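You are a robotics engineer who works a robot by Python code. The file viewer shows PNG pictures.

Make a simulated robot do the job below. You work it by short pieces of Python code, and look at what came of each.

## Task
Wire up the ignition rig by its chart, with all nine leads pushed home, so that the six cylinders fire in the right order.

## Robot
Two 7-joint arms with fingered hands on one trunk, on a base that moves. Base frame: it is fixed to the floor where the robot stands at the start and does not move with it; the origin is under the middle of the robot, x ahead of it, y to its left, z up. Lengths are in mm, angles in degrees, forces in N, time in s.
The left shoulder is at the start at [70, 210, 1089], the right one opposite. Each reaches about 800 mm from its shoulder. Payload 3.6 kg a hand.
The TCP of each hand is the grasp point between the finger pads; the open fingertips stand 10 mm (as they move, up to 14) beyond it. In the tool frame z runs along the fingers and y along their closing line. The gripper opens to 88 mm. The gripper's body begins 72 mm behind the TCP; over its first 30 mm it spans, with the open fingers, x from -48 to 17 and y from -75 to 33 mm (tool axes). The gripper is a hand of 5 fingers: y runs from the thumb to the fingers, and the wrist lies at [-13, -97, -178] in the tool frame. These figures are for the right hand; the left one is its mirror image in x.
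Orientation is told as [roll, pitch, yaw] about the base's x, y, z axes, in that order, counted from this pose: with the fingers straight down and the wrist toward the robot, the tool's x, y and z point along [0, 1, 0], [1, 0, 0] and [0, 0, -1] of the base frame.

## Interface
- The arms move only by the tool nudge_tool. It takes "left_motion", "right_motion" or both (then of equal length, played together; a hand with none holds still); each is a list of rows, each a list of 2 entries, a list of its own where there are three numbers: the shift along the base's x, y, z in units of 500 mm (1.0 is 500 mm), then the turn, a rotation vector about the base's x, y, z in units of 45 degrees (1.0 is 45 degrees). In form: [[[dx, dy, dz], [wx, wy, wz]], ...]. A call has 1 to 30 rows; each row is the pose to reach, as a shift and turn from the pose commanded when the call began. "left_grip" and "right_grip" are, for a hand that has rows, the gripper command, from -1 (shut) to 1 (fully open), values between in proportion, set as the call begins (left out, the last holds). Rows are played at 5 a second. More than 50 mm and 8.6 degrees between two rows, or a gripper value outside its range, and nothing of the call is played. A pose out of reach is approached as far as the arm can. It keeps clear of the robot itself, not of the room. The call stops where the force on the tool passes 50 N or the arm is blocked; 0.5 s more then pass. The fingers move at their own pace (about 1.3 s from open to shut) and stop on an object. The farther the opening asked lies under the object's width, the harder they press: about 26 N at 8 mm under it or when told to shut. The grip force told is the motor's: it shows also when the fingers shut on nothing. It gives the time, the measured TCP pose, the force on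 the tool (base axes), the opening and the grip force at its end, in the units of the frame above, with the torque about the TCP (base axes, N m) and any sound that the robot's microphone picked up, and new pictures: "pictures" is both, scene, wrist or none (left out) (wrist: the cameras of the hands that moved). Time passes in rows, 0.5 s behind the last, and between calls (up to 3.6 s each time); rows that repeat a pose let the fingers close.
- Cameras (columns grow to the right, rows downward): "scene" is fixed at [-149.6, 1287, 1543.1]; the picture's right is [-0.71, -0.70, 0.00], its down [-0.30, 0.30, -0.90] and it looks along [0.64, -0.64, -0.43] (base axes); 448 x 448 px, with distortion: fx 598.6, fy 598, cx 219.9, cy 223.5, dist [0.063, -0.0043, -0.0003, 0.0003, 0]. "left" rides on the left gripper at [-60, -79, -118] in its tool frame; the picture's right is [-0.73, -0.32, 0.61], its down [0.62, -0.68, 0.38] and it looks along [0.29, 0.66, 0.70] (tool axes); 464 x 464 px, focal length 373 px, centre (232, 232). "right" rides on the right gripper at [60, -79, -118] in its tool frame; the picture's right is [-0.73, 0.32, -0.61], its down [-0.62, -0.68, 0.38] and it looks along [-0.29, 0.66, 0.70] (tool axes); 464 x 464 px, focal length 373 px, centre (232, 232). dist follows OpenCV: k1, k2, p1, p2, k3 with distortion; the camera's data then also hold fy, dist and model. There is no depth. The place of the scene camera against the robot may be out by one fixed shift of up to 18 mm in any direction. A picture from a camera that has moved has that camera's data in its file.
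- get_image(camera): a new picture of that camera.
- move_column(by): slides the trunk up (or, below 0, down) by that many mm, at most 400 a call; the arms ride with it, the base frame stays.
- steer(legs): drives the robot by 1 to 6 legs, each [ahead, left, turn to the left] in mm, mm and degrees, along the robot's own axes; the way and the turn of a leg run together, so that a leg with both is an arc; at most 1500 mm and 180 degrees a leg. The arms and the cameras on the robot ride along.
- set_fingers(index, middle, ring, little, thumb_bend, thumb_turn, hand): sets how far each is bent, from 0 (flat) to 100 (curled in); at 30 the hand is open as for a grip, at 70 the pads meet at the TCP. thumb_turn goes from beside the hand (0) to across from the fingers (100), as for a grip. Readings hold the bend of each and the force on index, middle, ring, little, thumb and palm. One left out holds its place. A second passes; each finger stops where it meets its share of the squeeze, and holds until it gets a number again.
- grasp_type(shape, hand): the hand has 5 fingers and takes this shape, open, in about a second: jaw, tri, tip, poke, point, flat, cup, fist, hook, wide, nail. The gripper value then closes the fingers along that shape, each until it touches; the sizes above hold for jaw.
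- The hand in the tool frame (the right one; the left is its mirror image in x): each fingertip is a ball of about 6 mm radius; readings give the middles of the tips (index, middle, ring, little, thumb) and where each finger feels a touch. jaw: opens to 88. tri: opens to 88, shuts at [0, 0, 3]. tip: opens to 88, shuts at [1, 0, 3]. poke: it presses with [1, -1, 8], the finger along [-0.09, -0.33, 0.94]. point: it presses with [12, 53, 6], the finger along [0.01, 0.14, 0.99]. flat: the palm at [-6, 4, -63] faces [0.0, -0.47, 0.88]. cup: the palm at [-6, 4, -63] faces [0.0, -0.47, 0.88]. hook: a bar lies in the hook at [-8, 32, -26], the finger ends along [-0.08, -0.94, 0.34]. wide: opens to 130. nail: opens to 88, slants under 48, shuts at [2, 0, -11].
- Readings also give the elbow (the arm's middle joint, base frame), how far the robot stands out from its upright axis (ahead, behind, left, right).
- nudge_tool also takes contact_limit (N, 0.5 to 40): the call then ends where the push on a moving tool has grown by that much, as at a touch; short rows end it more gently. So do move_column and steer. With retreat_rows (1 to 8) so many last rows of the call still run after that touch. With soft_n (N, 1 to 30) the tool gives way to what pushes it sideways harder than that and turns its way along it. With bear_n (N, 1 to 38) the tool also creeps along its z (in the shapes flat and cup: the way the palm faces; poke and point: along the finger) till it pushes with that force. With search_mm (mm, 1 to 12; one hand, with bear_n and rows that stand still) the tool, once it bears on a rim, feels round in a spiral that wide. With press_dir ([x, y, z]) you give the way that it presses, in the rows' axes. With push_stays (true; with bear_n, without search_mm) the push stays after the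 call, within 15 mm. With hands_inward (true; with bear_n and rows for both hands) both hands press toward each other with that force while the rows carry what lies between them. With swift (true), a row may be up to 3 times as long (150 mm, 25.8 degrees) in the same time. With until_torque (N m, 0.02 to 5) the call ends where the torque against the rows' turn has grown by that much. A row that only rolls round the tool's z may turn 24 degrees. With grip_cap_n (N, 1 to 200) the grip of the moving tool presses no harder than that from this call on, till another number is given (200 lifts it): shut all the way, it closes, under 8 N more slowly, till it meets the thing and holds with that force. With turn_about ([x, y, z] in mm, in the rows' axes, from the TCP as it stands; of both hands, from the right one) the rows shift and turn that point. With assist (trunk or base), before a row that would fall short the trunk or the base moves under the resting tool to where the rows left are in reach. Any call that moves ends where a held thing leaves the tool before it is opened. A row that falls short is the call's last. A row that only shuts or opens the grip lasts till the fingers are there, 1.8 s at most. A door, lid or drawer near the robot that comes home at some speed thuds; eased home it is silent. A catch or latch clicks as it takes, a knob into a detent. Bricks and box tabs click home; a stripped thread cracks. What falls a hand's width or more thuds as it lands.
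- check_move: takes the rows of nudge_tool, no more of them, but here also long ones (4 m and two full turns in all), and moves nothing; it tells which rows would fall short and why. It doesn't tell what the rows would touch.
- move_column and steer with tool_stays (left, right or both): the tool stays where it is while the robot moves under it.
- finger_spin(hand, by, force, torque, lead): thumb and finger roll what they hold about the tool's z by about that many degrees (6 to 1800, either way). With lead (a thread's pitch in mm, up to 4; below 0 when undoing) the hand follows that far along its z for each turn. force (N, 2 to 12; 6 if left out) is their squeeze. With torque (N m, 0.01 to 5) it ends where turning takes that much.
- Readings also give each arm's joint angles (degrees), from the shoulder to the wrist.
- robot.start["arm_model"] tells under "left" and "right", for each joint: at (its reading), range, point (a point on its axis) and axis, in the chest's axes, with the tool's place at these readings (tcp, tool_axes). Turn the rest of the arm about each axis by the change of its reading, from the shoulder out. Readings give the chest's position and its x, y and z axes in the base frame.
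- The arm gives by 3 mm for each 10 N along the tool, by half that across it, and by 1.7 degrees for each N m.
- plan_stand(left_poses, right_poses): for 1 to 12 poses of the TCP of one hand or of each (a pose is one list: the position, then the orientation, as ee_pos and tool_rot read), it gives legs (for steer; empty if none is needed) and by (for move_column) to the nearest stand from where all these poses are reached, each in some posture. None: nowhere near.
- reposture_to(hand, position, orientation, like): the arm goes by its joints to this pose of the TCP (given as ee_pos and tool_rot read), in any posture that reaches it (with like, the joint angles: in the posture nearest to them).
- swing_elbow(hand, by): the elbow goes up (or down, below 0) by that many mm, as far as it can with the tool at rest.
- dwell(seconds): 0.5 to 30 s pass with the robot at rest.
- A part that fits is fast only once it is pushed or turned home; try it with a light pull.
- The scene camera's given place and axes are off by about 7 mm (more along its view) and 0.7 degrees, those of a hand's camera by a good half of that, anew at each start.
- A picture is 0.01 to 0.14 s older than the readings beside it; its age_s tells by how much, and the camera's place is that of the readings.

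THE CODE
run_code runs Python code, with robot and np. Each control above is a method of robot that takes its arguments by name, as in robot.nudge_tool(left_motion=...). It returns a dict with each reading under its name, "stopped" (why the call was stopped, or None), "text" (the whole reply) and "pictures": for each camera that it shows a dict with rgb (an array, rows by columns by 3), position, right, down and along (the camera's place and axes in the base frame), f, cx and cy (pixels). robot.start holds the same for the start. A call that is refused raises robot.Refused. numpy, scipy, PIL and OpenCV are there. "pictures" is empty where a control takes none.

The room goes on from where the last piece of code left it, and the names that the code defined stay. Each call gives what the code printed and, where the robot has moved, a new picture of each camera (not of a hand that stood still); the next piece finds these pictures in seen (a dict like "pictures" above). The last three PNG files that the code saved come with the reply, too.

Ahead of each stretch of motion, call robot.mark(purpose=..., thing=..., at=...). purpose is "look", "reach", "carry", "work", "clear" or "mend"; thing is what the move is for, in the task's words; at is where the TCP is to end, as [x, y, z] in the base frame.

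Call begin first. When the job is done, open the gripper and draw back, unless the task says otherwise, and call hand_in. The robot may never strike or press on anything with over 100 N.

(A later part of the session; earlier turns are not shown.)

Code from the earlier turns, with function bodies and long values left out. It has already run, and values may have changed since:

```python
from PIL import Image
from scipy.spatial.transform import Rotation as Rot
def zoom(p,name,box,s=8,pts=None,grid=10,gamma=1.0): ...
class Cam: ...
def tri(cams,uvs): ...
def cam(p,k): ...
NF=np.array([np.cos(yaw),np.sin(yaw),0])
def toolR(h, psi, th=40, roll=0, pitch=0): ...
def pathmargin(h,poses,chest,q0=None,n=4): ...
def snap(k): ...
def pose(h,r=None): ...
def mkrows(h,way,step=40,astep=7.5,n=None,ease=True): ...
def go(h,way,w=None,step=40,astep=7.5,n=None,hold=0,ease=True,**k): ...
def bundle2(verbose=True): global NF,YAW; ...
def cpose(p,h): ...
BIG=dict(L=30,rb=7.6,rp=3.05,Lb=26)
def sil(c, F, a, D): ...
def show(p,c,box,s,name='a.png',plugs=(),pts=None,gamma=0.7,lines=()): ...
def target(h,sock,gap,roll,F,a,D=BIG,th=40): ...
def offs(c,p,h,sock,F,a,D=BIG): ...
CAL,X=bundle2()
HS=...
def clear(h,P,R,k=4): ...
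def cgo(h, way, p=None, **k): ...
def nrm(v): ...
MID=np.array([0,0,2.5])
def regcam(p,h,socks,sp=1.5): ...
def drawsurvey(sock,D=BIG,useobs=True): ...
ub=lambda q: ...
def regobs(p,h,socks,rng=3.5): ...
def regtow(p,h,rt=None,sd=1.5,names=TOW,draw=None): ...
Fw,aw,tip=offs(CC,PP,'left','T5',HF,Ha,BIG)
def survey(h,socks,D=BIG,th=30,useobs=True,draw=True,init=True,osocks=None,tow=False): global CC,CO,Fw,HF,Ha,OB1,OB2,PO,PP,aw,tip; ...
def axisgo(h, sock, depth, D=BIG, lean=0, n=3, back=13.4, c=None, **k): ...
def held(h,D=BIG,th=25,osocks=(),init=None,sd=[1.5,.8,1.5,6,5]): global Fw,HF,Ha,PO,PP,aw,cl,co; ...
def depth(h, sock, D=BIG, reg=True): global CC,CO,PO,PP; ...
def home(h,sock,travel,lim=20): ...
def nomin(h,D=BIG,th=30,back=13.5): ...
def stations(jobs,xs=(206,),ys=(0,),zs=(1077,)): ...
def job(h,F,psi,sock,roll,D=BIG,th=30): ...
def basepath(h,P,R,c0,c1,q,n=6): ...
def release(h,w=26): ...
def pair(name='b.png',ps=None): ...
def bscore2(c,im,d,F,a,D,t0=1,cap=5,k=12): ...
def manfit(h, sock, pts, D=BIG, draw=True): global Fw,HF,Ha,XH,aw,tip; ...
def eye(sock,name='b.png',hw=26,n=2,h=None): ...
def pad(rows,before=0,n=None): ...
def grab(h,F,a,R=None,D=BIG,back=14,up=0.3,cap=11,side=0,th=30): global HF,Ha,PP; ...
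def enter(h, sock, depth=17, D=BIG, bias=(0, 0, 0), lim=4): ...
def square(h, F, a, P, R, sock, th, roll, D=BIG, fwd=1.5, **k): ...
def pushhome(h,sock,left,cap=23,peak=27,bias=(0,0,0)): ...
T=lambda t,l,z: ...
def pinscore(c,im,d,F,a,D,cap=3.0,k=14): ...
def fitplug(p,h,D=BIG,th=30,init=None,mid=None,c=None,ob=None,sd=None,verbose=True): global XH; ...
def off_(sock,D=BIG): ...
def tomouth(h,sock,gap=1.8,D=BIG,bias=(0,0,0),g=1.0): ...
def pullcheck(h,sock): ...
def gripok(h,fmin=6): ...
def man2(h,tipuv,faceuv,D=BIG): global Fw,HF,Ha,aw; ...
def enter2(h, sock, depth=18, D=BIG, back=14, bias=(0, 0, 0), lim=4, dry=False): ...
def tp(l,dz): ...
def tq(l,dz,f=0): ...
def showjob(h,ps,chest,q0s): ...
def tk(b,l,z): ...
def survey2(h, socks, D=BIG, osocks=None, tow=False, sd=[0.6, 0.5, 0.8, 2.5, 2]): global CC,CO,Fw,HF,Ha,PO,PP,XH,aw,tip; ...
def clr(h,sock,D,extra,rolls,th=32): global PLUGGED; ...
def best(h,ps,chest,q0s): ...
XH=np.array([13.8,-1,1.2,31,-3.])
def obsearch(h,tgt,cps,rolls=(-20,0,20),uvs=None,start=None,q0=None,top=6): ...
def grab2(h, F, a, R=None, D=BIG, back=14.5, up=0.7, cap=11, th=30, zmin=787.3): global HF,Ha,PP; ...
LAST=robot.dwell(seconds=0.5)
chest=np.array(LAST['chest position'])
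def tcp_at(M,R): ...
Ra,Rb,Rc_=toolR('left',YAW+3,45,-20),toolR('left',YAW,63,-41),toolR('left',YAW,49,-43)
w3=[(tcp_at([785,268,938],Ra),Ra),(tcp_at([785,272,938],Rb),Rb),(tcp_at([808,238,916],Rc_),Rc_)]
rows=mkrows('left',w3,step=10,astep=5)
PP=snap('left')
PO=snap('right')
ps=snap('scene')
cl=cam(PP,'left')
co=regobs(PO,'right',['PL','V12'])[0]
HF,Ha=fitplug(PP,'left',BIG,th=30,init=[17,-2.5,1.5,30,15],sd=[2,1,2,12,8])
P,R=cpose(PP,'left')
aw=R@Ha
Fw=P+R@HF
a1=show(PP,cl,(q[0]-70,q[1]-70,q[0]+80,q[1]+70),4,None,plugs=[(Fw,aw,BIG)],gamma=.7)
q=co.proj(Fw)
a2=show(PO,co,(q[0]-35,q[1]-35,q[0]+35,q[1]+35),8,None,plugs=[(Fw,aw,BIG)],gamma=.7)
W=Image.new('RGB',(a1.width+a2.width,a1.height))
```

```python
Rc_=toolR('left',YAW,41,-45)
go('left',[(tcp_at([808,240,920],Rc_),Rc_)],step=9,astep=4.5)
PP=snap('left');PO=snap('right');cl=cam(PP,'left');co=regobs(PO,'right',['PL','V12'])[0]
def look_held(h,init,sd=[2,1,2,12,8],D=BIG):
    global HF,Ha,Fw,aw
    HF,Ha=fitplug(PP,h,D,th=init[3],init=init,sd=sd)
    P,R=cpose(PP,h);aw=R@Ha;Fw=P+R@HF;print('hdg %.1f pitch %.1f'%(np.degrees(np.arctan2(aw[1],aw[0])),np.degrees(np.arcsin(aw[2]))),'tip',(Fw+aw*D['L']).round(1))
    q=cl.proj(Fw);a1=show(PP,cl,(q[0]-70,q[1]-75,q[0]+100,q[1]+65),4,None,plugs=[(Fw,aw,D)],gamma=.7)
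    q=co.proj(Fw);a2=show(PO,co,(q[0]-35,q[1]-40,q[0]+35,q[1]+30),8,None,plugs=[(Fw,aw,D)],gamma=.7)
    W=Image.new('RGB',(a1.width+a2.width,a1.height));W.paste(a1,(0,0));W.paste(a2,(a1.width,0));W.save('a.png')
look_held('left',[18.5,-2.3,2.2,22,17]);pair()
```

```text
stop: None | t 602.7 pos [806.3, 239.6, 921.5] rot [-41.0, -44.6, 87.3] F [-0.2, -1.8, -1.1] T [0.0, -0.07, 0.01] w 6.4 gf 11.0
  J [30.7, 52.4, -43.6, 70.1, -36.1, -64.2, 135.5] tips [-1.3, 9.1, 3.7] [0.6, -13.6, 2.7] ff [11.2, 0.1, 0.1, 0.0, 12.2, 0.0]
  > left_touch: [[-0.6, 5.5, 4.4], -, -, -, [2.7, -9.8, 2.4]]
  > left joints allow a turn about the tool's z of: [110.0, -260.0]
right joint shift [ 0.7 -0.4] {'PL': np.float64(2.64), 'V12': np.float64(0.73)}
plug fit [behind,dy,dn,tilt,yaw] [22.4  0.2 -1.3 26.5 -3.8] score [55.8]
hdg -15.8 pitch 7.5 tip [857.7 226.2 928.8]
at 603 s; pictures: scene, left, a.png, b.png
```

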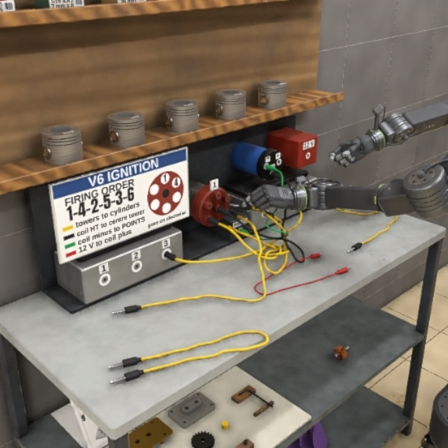

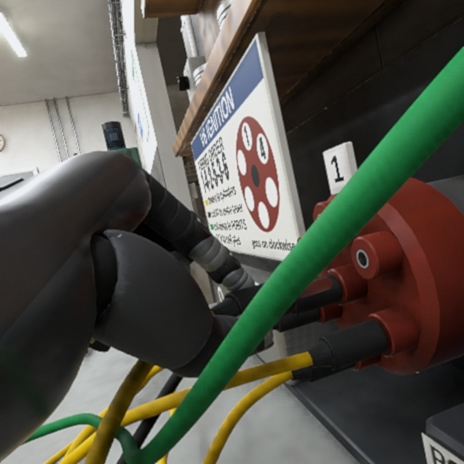

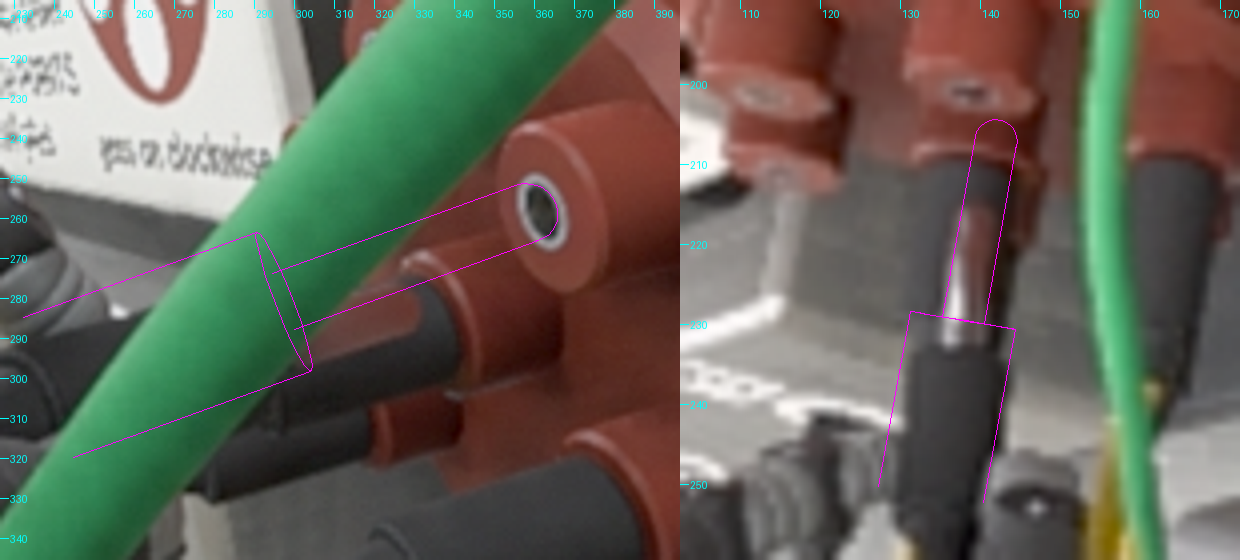

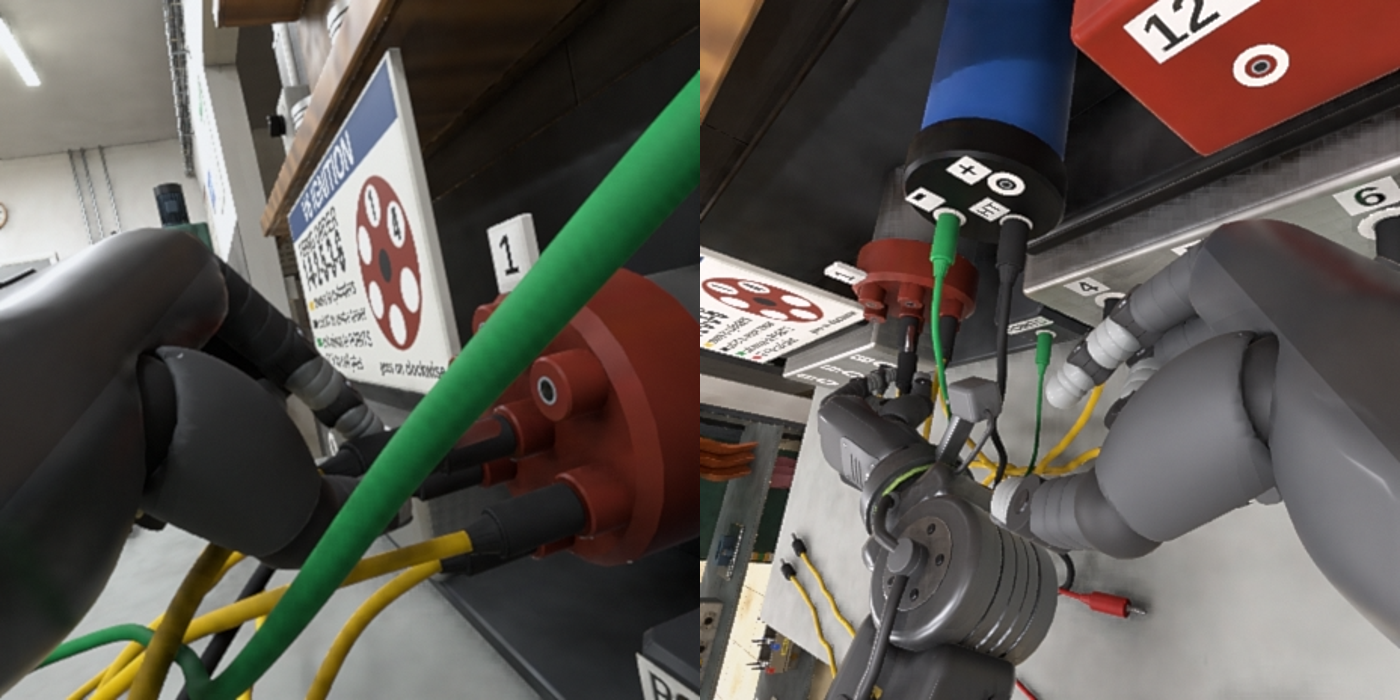

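```python
import inspect, time
PP=snap('left');PO=snap('right');SC=snap('scene')
pair('b.png')
CC=regtow(PP,'left',rt=10.45,sd=2);CO=regobs(PO,'right',['PL','V12'])[0]
q=CC.proj(X['T4']);print(q, CO.proj(X['T4']))
show(PP,CC,(q[0]-120,q[1]-50,q[0]+40,q[1]+90),7,'a.png',pts=[X['T4']],lines=[[X['T4'],X['T4']-NF*60]])
eye('T4','c.png',hw=40)
print(LAST['text'])
```

```text
left tower fit: cam shift [ 0.43 -0.09  0.57 10.42] score/pt 0.99
right joint shift [ 0.85 -0.55] {'PL': np.float64(2.64), 'V12': np.float64(0.69)}
[361.53544171 258.00473067] [139.3635145  200.28991802]
time_s: 602.7
left_ee_pos: [806.3, 239.6, 921.5]
left_tool_rot: [-41.0, -44.6, 87.3]
left_wrist_force: [-0.2, -1.8, -1.1]
left_wrist_torque: [0.0, -0.07, 0.01]
left_gripper_width: 6.4
left_gripper_force: 11.0
left_shape: tip
left_bend: [66.0, 100.0, 100.0, 100.0, 64.0, 100.0]
left_finger forces: [11.2, 0.1, 0.1, 0.0, 12.2, 0.0]
left_fingertips: [[-1.3, 9.1, 3.7], [6.8, -2.3, -50.0], [21.6, -3.6, -55.4], [30.6, -4.8, -60.2], [0.6, -13.6, 2.7]]
left_touch: [[-0.6, 5.5, 4.4], -, -, -, [2.7, -9.8, 2.4]]
left_joint angles: [30.7, 52.4, -43.6, 70.1, -36.1, -64.2, 135.5]
left_elbow: [392.8, 97.9, 1038.8]
right_ee_pos: [722.2, -36.6, 1009.2]
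right_tool_rot: [83.8, 26.9, 7.3]
right_wrist_force: [0.0, 0.1, -0.5]
right_wrist_torque: [-0.04, 0.02, 0.03]
right_gripper_width: 27.1
right_gripper_force: 0.0
right_shape: tip
right_bend: [57.0, 93.0, 95.0, 96.0, 58.0, 100.0]
right_finger forces: [0.0, 0.1, 0.1, 0.1, 0.1, 0.0]
right_fingertips: [[-0.2, 19.5, 2.6], [-6.2, -4.0, -40.2], [-20.5, -5.9, -46.7], [-31.0, -6.1, -51.8], [0.2, -21.0, 3.2]]
right_joint angles: [69.2, -5.5, -89.0, 68.1, -140.1, 17.9, -39.5]
right_elbow: [554.0, -498.2, 1096.6]
left joints allow a turn about the tool's z of: [110.0, -260.0]
trunk travel left (down, up): [-739.0, 201.0]
robot x, y, heading: [198.2, -342.3, 0.2]
stands out: [618.0, 267.0, 602.0, 267.0]
chest position: [206.5, -341.6, 1202.3]
chest axes: [[1.0, 0.0014, -0.003], [-0.0014, 1.0, -0.0018], [0.003, 0.0018, 1.0]]
at 607 s; pictures: b.png, a.png, c.png
```

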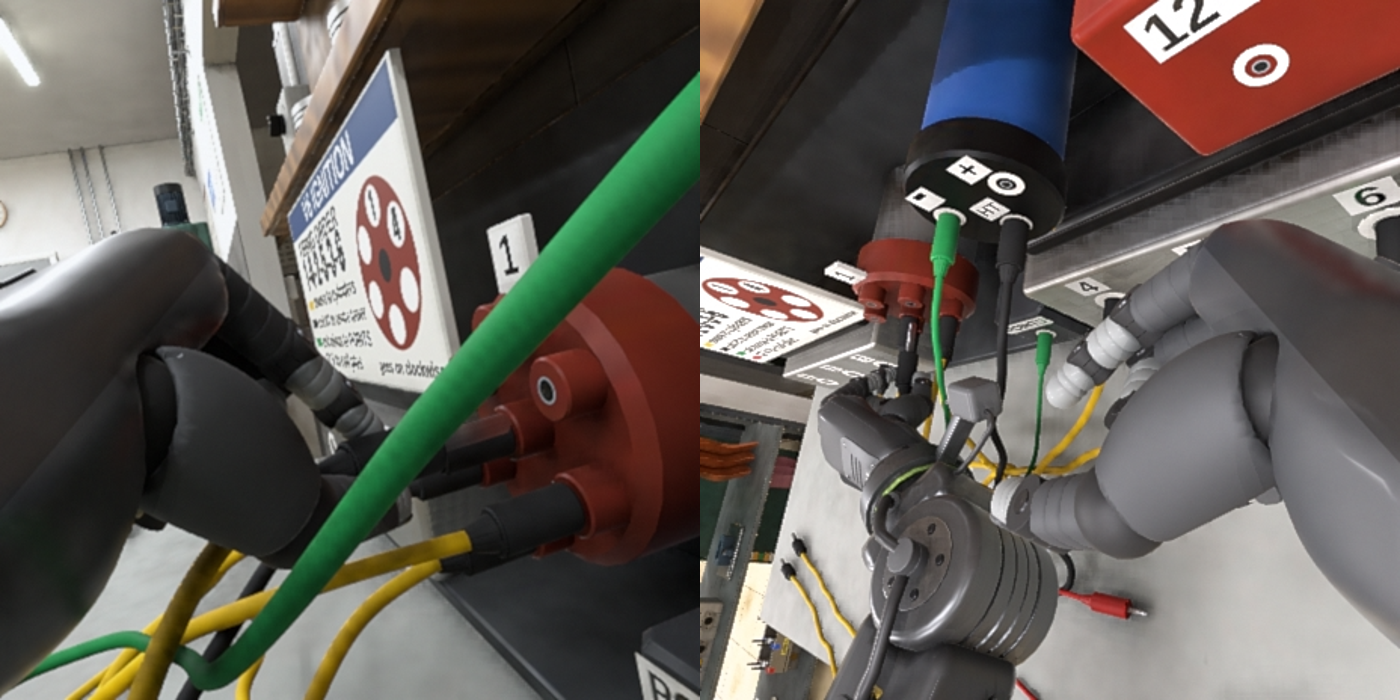

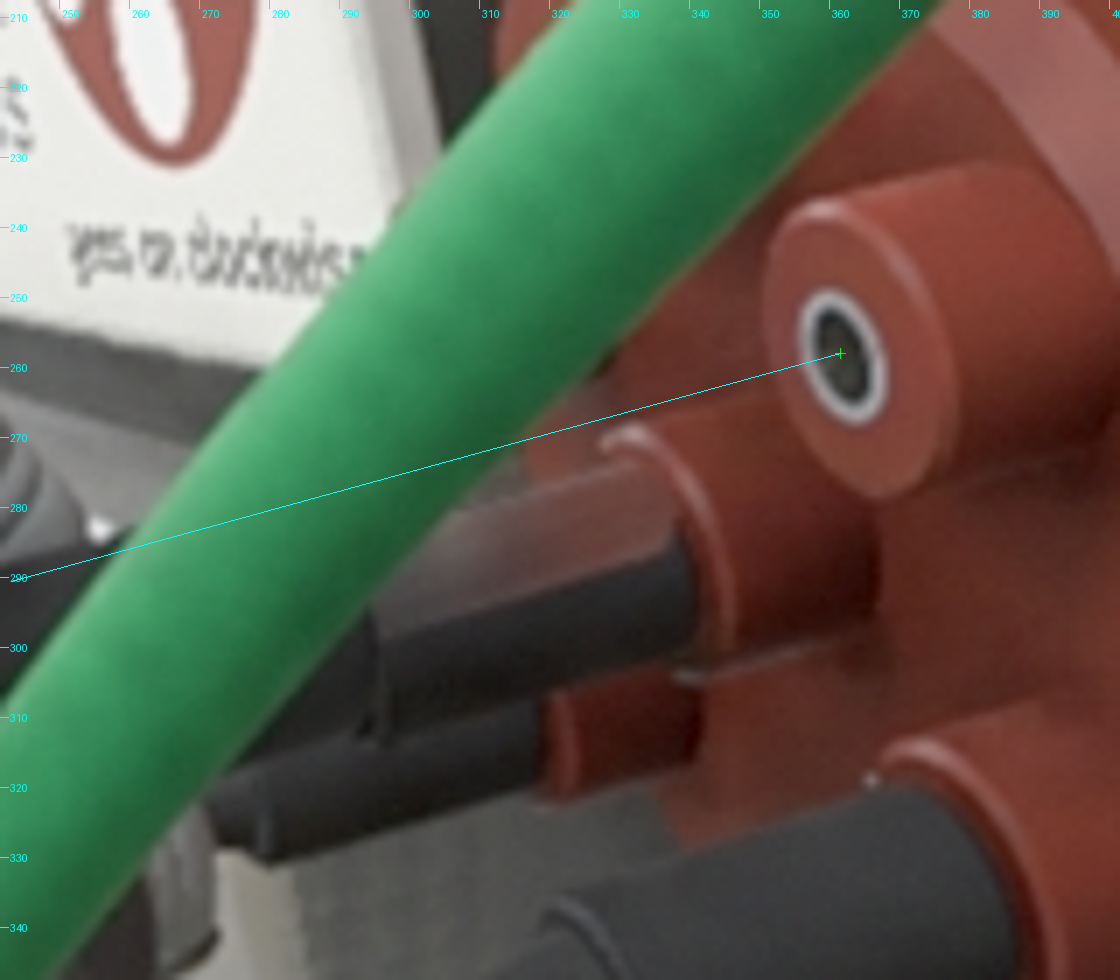

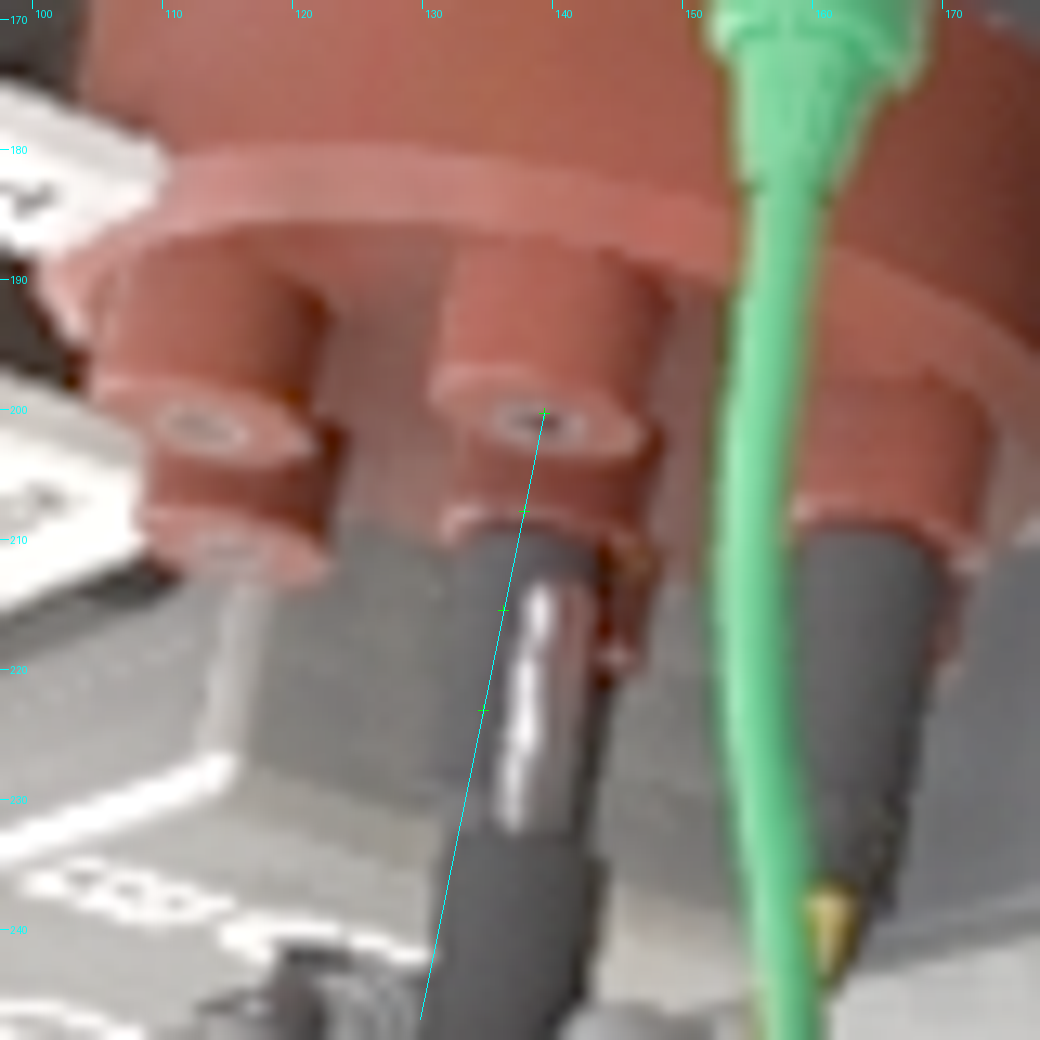

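```python
d=np.array([138.6,200.9])-CO.proj(X['T4']);CO.cx+=d[0];CO.cy+=d[1]
zoom(PP,'a.png',(225,255,355,335),10,gamma=.5)
zoom(PO,'b.png',(118,195,162,262),15,gamma=.7,grid=5)
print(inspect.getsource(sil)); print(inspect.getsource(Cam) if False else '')
print(MID,XH)
```

```text
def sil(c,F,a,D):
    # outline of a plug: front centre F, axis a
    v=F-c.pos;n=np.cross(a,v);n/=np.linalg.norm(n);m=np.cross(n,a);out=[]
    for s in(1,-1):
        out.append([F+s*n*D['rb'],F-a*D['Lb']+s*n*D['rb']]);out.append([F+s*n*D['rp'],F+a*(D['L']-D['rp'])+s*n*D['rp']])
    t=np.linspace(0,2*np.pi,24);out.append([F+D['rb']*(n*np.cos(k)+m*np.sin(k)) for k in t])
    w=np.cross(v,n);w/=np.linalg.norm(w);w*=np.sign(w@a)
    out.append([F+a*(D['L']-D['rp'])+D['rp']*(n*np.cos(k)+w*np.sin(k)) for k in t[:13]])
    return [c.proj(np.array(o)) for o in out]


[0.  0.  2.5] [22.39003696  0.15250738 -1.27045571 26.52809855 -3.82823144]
at 607 s; pictures: a.png, b.png
```

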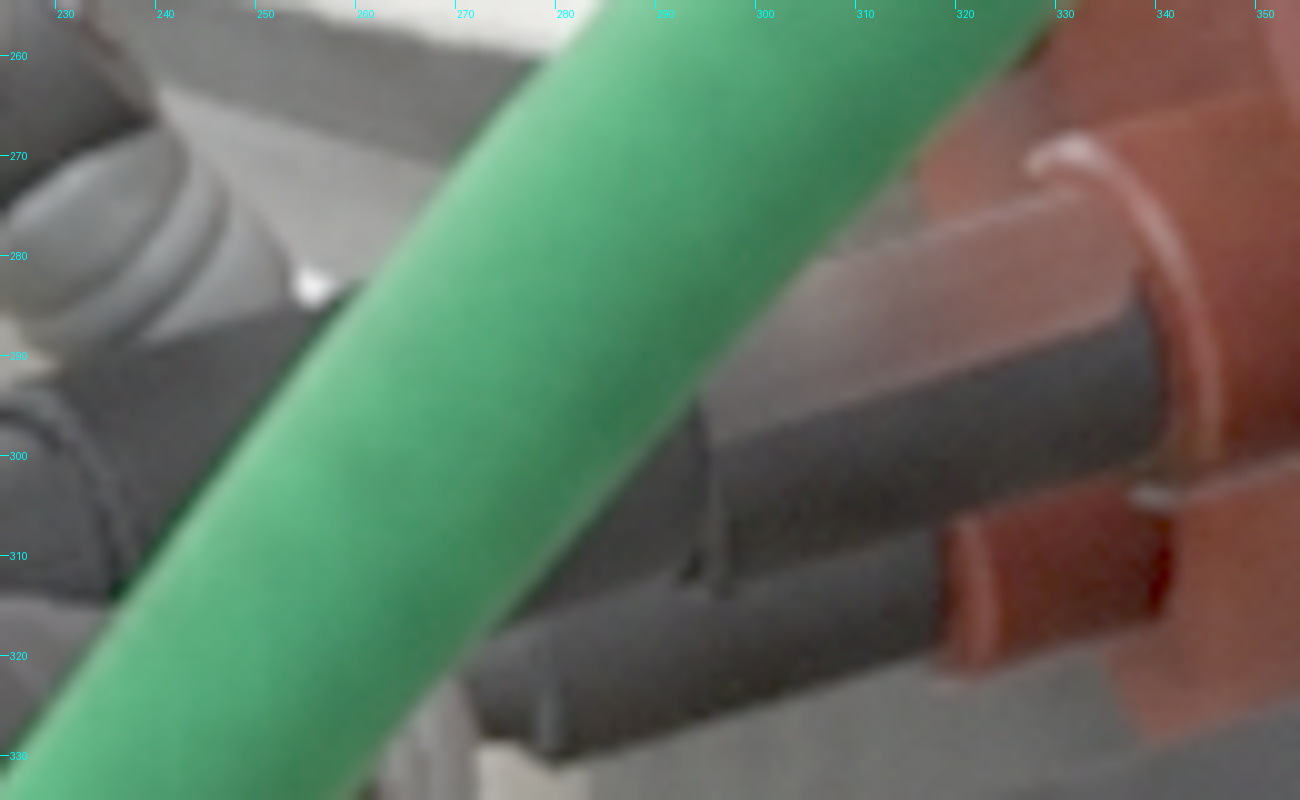

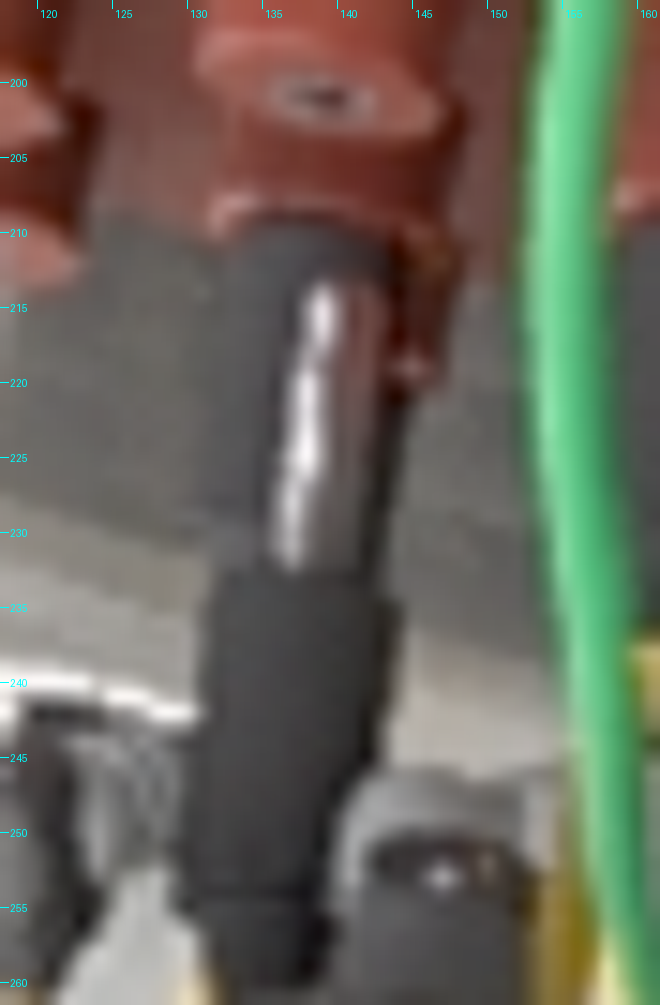

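```python
from scipy.optimize import least_squares
def edgefit(h,sock,obs,F0,a0,D=BIG,draw=True):
    # obs: list of (camera, kind, pixel); kinds: pin, body, tip, face
    global HF,Ha,XH,Fw,aw,tip
    e1=nrm(np.cross(a0,[0,0,1.]));e2=np.cross(e1,a0)
    def res(x):
        F=F0+x[:3];a=nrm(a0+e1*x[3]+e2*x[4]);out=[]
        for c,k,uv in obs:
            d=nrm(c.ray(np.array(uv,float)));sc=373/np.linalg.norm(F-c.pos)
            if k in('pin','body'):
                n=nrm(np.cross(d,a));out.append((abs((F-c.pos)@n)-(D['rp'] if k=='pin' else D['rb']))*sc)
            elif k=='axis':
                n=nrm(np.cross(d,a));out.append(((F-c.pos)@n)*sc)
            elif k=='tip':
                v=F+a*(D['L']-D['rp'])-c.pos;out.append((np.linalg.norm(v-d*(v@d))-D['rp'])*sc*.7)
            elif k=='face':
                t=np.linspace(0,2*np.pi,720);u=nrm(np.cross(a,[0,0,1.]));w=np.cross(u,a)
                Q=c.proj(F+D['rb']*(np.cos(t)[:,None]*u+np.sin(t)[:,None]*w));out.append(np.linalg.norm(Q-uv,axis=1).min()*.7)
        return np.r_[out,x[:3]/15,x[3:]/.5]
    s=least_squares(res,np.zeros(5),diff_step=None,x_scale=[1,1,1,.03,.03],loss='soft_l1',f_scale=.7);x=s.x
    F=F0+x[:3];a=nrm(a0+e1*x[3]+e2*x[4]);print('res',s.fun[:-5].round(1))
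    c0=cam(PP,h);P,R=cpose(PP,h);T=CC.R@c0.R.T;P=CC.pos+T@(P-c0.pos);R=T@R;sg=1 if h=='right' else -1
    HF,Ha=R.T@(F-P),R.T@a;t=np.arctan2(Ha[2],sg*Ha[0]);nn=np.array([-sg*np.sin(t),0,np.cos(t)])
    b=np.linalg.solve(np.array([Ha,[0,1,0],nn]).T,HF-MID);XH=np.r_[b,np.degrees(t),np.degrees(np.arcsin(Ha[1]))];print('edge fit',XH.round(1))
    Fw,aw,tip=offs(CC,PP,h,sock,HF,Ha,D)
    if draw: drawsurvey(sock,D)
def E(c,**k): return [(c,kk,p) for kk,v in k.items() for p in v]
obs=E(CC,pin=[(307,280.7),(318,277.3),(328,274.3),(297,299),(315,293),(333,286.7)],tip=[(338.7,278.5)],body=[(232,291),(245,287.3),(259,283),(275,317.5),(290,312.7)],face=[(295.3,301),(294.5,294)])+E(CO,pin=[(137.7,215),(135.6,231),(143,215),(141,231)],body=[(131.3,235),(129.4,250),(144.3,235),(143,244)],tip=[(140.4,213.2)])
F0=tri([CC,CO],[(289,295),(138,233)]);t0=tri([CC,CO],[(334,280),(140.3,214.5)]);print(F0,t0)
edgefit('left','T4',obs,F0,nrm(t0-F0))
```

```text
[830.02730694 246.88895428 917.18187261] [854.84723494 248.95178903 917.4095507 ]
res [-0.   0.1  0.1  0.6  0.3 -0.2  0.1  0.1  0.2  0.5  0.4  0.6  0.1  0.1
  0.3  0.2 -0.1 -0.1  0.  -0.2 -0.2 -0.4 -0. ]
edge fit [17.7 -2.5 -0.2 51.4  7.3]
tip rel socket: in -14.3 left 0.8 up -6.5 | axis yaw 12.1 pitch -2.1
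at 607 s; pictures: a.png
```

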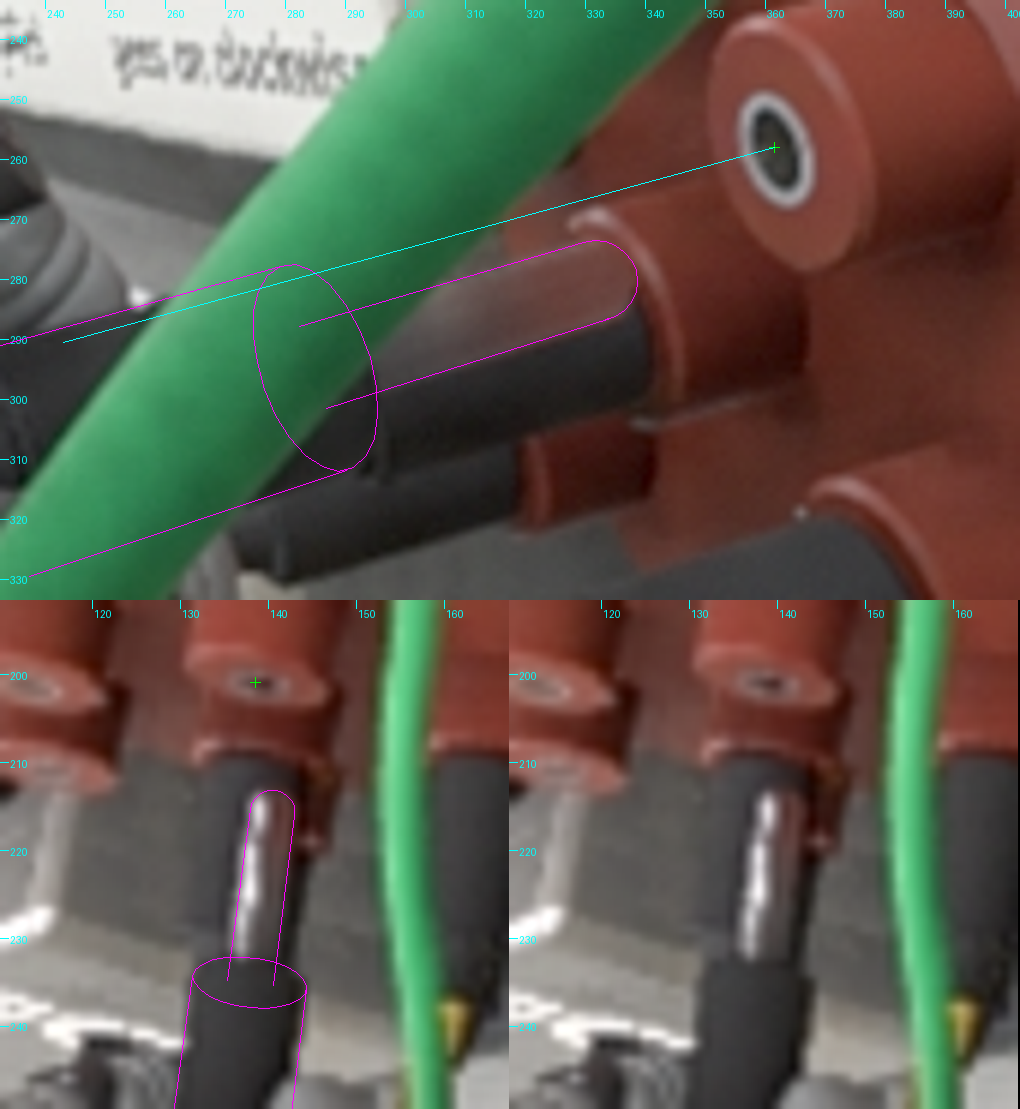

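```python
P,R=cpose(PP,'left');print(CC.pos,P)
for dyaw in (0,-5,-8):
  for fw in (12,44):
    T=Rot.from_rotvec([0,0,np.radians(dyaw)]).as_matrix();Rn=T@R;Pn=X['T4']+NF*(fw-14)+T@(P-tip)
    print(dyaw,fw,Pn.round(),clear('left',Pn,Rn,4),(Pn+T@(CC.pos-P)).round(),pathmargin('left',[(P,R),(Pn,Rn)],np.array(LAST['chest position']),np.array(LAST['left_joint angles'])))
```

```text
[764.82957054  92.85164817 959.05037731] [806.35409444 239.60189415 922.28486768]
0 12 [819. 238. 929.] [(5, 'cam', 'plugMI'), (7, 'cam', 'plugHT'), (40, 'brk', 'plugHT'), (46, 'brk', 'plugMI')] [777.  92. 966.] [(np.float64(26.521165911085433), array([ 21.,  41., -17.,  70., -49., -54., 124.])), (np.float64(42.821540875971465), array([ 23.,  20.,  15.,  67., -70., -35., 108.]))]
0 44 [851. 237. 929.] [(-7, 'cam', 'plugMI'), (-4, 'cam', 'plugHT'), (10, 'brk', 'plugHT'), (21, 'brk', 'plugMI')] [809.  90. 966.] [(np.float64(26.521165911085433), array([ 21.,  41., -17.,  70., -49., -54., 124.])), (np.float64(44.349477329621465), array([ 30.,  21.,  10.,  57., -75., -36., 116.]))]
-5 12 [818. 243. 929.] [(16, 'cam', 'plugMI'), (22, 'cam', 'plugHT'), (46, 'pip3', 'plugTC'), (48, 'pip2', 'plugTC')] [764. 100. 966.] [(np.float64(26.521165911085433), array([ 21.,  41., -17.,  70., -49., -54., 124.])), (np.float64(43.869348606536946), array([ 21.,  21.,  17.,  69., -66., -28., 105.]))]
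-5 44 [850. 241. 929.] [(-9, 'cam', 'plugMI'), (3, 'cam', 'plugHT'), (26, 'brk', 'plugHT'), (27, 'pip1', 'tow')] [796.  99. 966.] [(np.float64(26.521165911085433), array([ 21.,  41., -17.,  70., -49., -54., 124.])), (np.float64(45.32901985341816), array([ 28.,  22.,  12.,  58., -73., -29., 114.]))]
-8 12 [818. 245. 929.] [(23, 'cam', 'plugMI'), (30, 'cam', 'plugHT'), (44, 'pip3', 'plugTC'), (45, 'th2', 'plugT2')] [757. 106. 966.] [(np.float64(26.521165911085433), array([ 21.,  41., -17.,  70., -49., -54., 124.])), (np.float64(44.34069497044031), array([ 21.,  21.,  19.,  69., -64., -24., 103.]))]
-8 44 [850. 244. 929.] [(-5, 'cam', 'plugMI'), (10, 'cam', 'plugHT'), (26, 'pip1', 'tow'), (32, 'pip2', 'tow')] [789. 104. 966.] [(np.float64(26.521165911085433), array([ 21.,  41., -17.,  70., -49., -54., 124.])), (np.float64(45.57927877219052), array([ 28.,  23.,  14.,  59., -72., -24., 112.]))]
at 607 s; pictures: none, as the robot has not moved
```

```python
q0=np.array(LAST['left_joint angles']);ch=np.array(LAST['chest position'])
for roll in (-45,-40,-35):
    Pt,Rt=target('left','T4',3,roll,HF,Ha,BIG,51)
    Pe=Pt+NF*34
    print(roll,Pt.round(),clear('left',Pe,Rt,3),(Pe+Rt@np.array([-60,-79,-118])).round(),np.degrees(Rot.from_matrix(Rt@R.T).as_rotvec()).round(1))
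    print('   ',[(round(m),q) for m,q in pathmargin('left',[(P,R),(Pt,Rt),(Pe,Rt)],ch,q0)])
print(HS)
```

```text
-45 [817. 249. 928.] [(6, 'cam', 'plugMI'), (20, 'cam', 'plugHT'), (24, 'pip1', 'tow')] [781. 114. 962.] [ -0.4  -2.2 -12.1]
    [(27, array([ 21.,  41., -17.,  70., -49., -54., 124.])), (43, array([ 21.,  20.,  24.,  68., -65., -15., 103.])), (30, array([ 39.,   7.,  52.,  57., -72.,   4.,  76.]))]
-40 [817. 249. 927.] [(3, 'cam', 'plugMI'), (23, 'pip1', 'tow'), (25, 'pip4', 'plugTC')] [782. 118. 974.] [ -5.4  -2.5 -11.9]
    [(27, array([ 21.,  41., -17.,  70., -49., -54., 124.])), (46, array([ 20.,  23.,  21.,  69., -49., -19.,  94.])), (37, array([ 32.,  14.,  35.,  59., -56.,  -9.,  82.]))]
-35 [817. 249. 927.] [(6, 'cam', 'plugMI'), (22, 'pip1', 'tow'), (23, 'pip4', 'plugTC')] [782. 123. 985.] [-10.4  -2.8 -11.8]
    [(27, array([ 21.,  41., -17.,  70., -49., -54., 124.])), (48, array([ 19.,  25.,  19.,  71., -37., -23.,  89.])), (41, array([ 30.,  18.,  27.,  60., -42., -16.,  79.]))]
{'cam': ([60, -79, -118], 21), 'brk': ([33, -90, -134], 13), 'wrist': ([-13, -97, -178], 48), 'flange': ([-13, -55, -122], 42), 'palm1': ([-5, -10, -85], 25), 'palm2': ([-30, -10, -85], 20), 'k1': ([8, 32, -55], 11), 'k4': ([-38, 28, -55], 11), 'k3': ([-23, 32, -55], 11), 'pip1': ([8, 31, -24], 8), 'pip2': ([-8, 31, -24], 8), 'pip3': ([-22, 25, -30], 8), 'pip4': ([-36, 20, -38], 8), 'th1': ([0, -30, -60], 17), 'th2': ([0, -35, -35], 10)}
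at 607 s; pictures: none, as the robot has not moved
```

```python
Pt,Rt=target('left','T4',3.5,-44,HF,Ha,BIG,51)
c0=cam(PP,'left');Pt=Pt-(CC.pos-c0.pos)
robot.mark(purpose='carry',thing='plug of lead 4 to tower 4',at=Pt.round().tolist())
cgo('left',[(Pt,Rt)],p=PP,n=4,contact_limit=5)
PP=snap('left');PO=snap('right');CC=regtow(PP,'left',rt=10.45,sd=2)
def obsT(uv=None,sock='T4',h='right',socks=('PL','V12')):
    global CO
    CO=regobs(PO,h,list(socks))[0]
    if uv is not None: d=np.array(uv)-CO.proj(X[sock]);CO.cx+=d[0];CO.cy+=d[1]
obsT((138.6,200.9))
def eyes(sock,hl=(75,30,40,50),hw=22,g=.5):
    q=CC.proj(X[sock]);show(PP,CC,(q[0]-hl[0],q[1]-hl[2],q[0]+hl[1],q[1]+hl[3]),11,'a.png',pts=[X[sock]],gamma=g)
    q=CO.proj(X[sock]-NF*20);im=zoom(PO,'b.png',(q[0]-hw,q[1]-hw*1.4,q[0]+hw,q[1]+hw*1.4),330/hw,gamma=.7,grid=5,pts=[CO.proj(X[sock])])
eyes('T4',(120,25,35,60));pair('c.png')
```

```text
stop: None | t 608.1 pos [817.0, 248.6, 927.4] rot [-44.1, -43.5, 77.5] F [-1.9, -1.4, -0.3] T [0.0, -0.01, 0.09] w 6.2 gf 11.2
  J [29.0, 57.2, -43.7, 68.9, -40.9, -49.3, 145.2] tips [-1.3, 9.1, 3.7] [-0.2, -13.9, 3.5] ff [11.0, 0.0, 0.0, 0.1, 12.5, 0.1]
  > left_touch: [[-0.7, 6.2, 3.7], -, -, -, [0.5, -10.7, 2.1]]
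  > left joints allow a turn about the tool's z of: [70.0, -140.0]
left tower fit: cam shift [-0.75 -0.21 -0.47 10.45] score/pt 1.36
right joint shift [ 0.8  -0.45] {'PL': np.float64(2.65), 'V12': np.float64(0.71)}
at 608 s; pictures: scene, left, a.png, b.png, c.png
```

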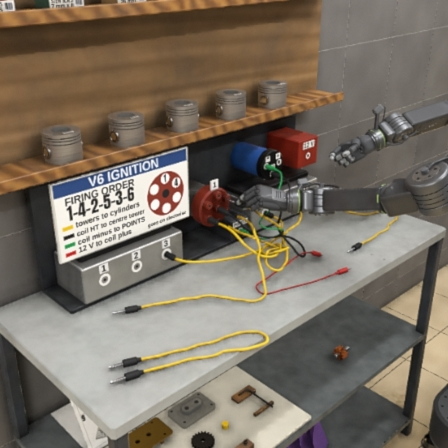

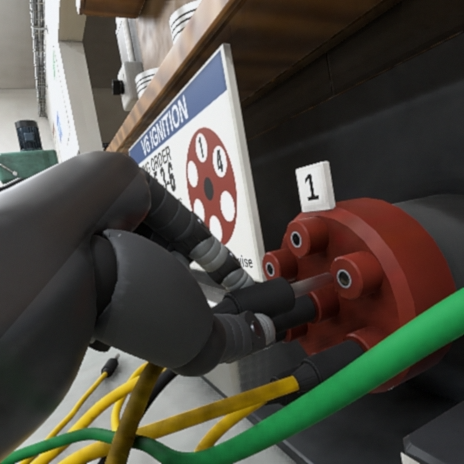

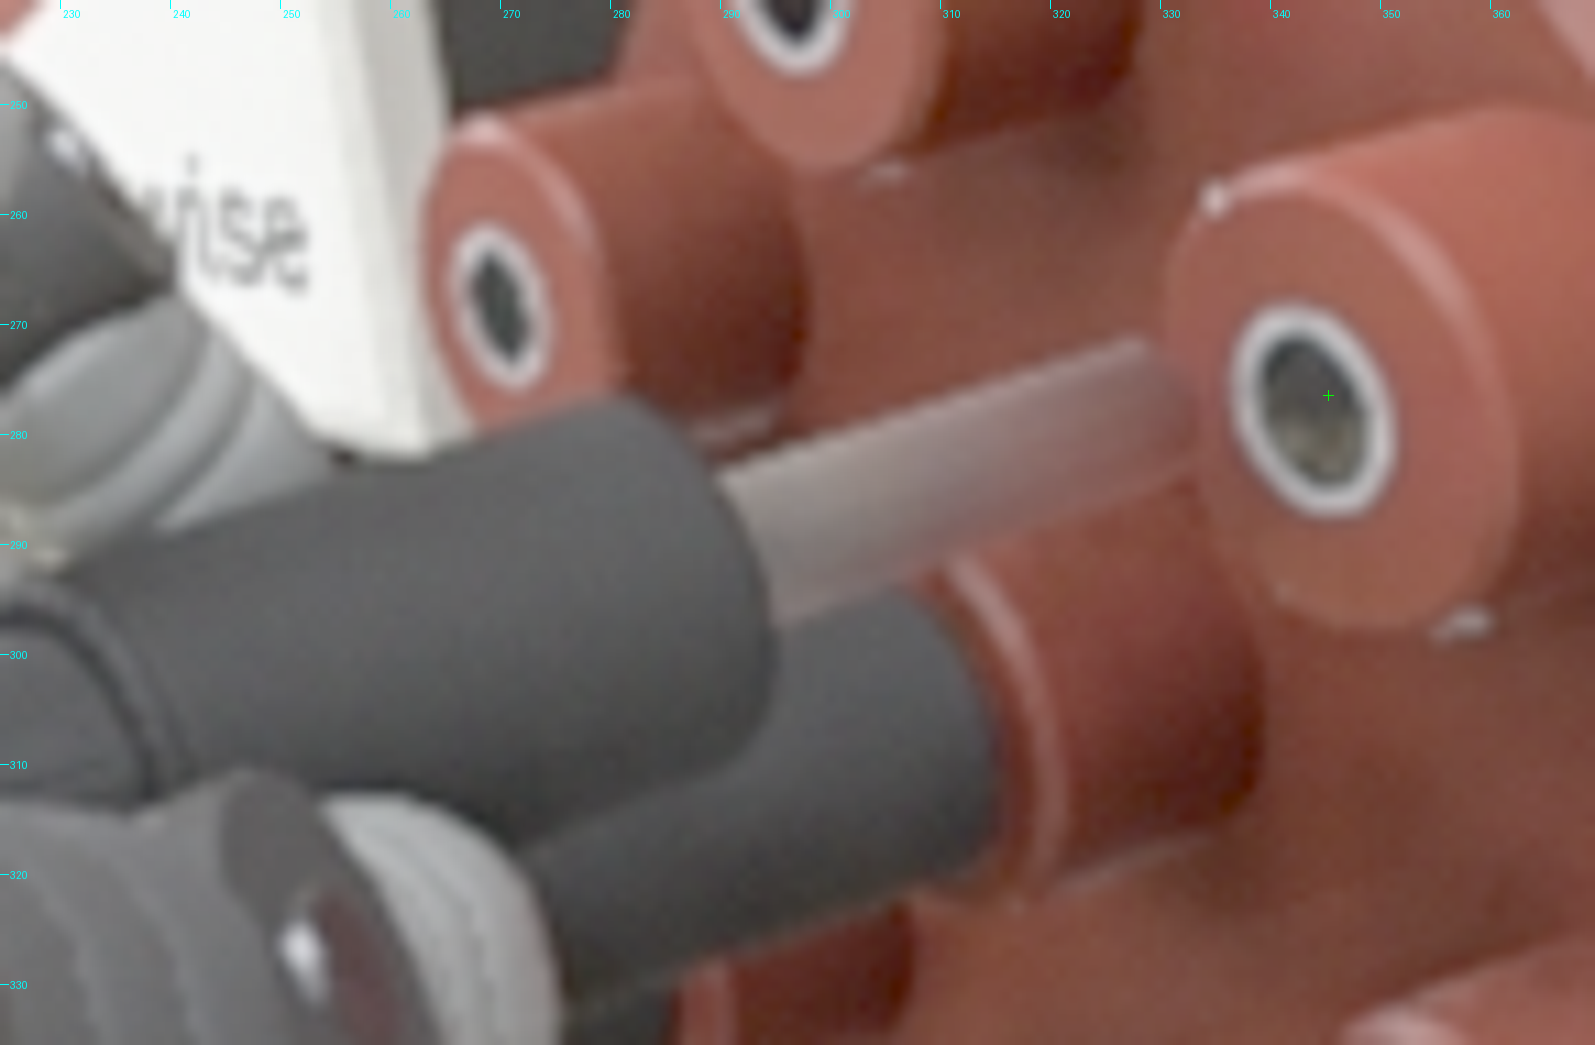

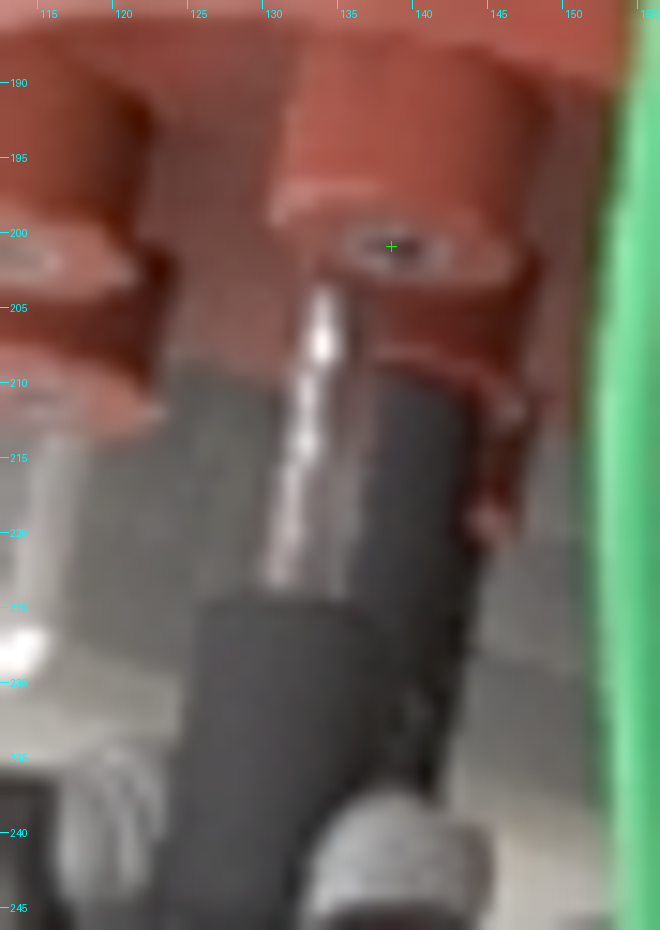

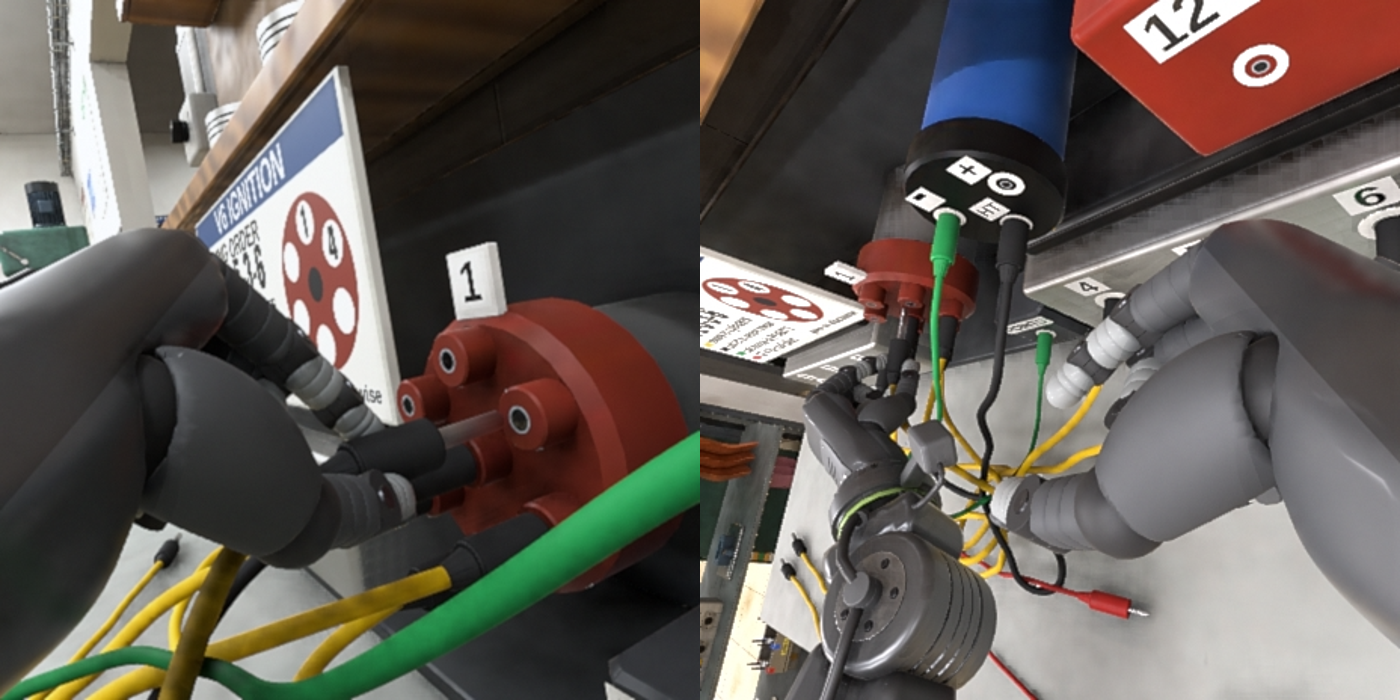

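```python
def shiftto(c,sock,uv): d=np.array(uv)-c.proj(X[sock]);c.cx+=d[0];c.cy+=d[1]
CC,ob=regcam(PP,'left',['T4','T1','T6']);print(CC.proj(X['T4']))
obs=E(CC,pin=[(291.8,283.2),(327.2,271.4),(296.3,297.3),(330.9,284.6)],tip=[(333.1,276.9)],body=[(240,288.4),(275.4,277.3),(260.9,282.5),(273.6,317.6),(288.1,311.2)],face=[(295.1,298.7),(288.1,280.5)])+E(CO,pin=[(132.6,206),(130,223.2),(137.8,207.8),(135.7,223.2)],body=[(125.5,227.2),(123.2,243.2),(138.2,227.2)],face=[(132,224.3)])
P,R=cpose(PP,'left');edgefit('left','T4',obs,P+R@HF,R@Ha)
kp=(XH.copy(),HF.copy(),Ha.copy(),Fw.copy(),aw.copy(),tip.copy())
HF2,Ha2=fitplug(PP,'left',BIG,th=51,c=CC,ob=(PO,CO),init=XH,sd=[1,.8,1.5,5,3]);_=offs(CC,PP,'left','T4',HF2,Ha2,BIG)
```

```text
left T4 [-0.9  0. ] 1.92; T1 [-0.4 -0.3] 1.79; T6 [-0.4 -0.2] 1.43; cam shift [ 0.1 -0.4 -0. ] [-0.03 -0.01  0.03] res 0.6
[343.73313777 277.85782874]
res [ 0.2  0.2  0.5  0.4  0.   0.3  0.3 -0.3  0.6 -0.1  0.3  0.2  0.3  0.2
 -0.1  0.2  0.1 -0.2 -0.6  0.3]
edge fit [17.3 -3.3 -1.8 55.5 11.5]
tip rel socket: in -4.9 left 3.0 up 1.2 | axis yaw 6.1 pitch -0.1
plug fit [behind,dy,dn,tilt,yaw] [17.7 -2.1 -0.1 48.5  7.5] score [159.6, 159.6, 159.6]
tip rel socket: in -4.2 left -1.3 up 2.6 | axis yaw -1.7 pitch 2.0
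at 608 s; pictures: a.png
```

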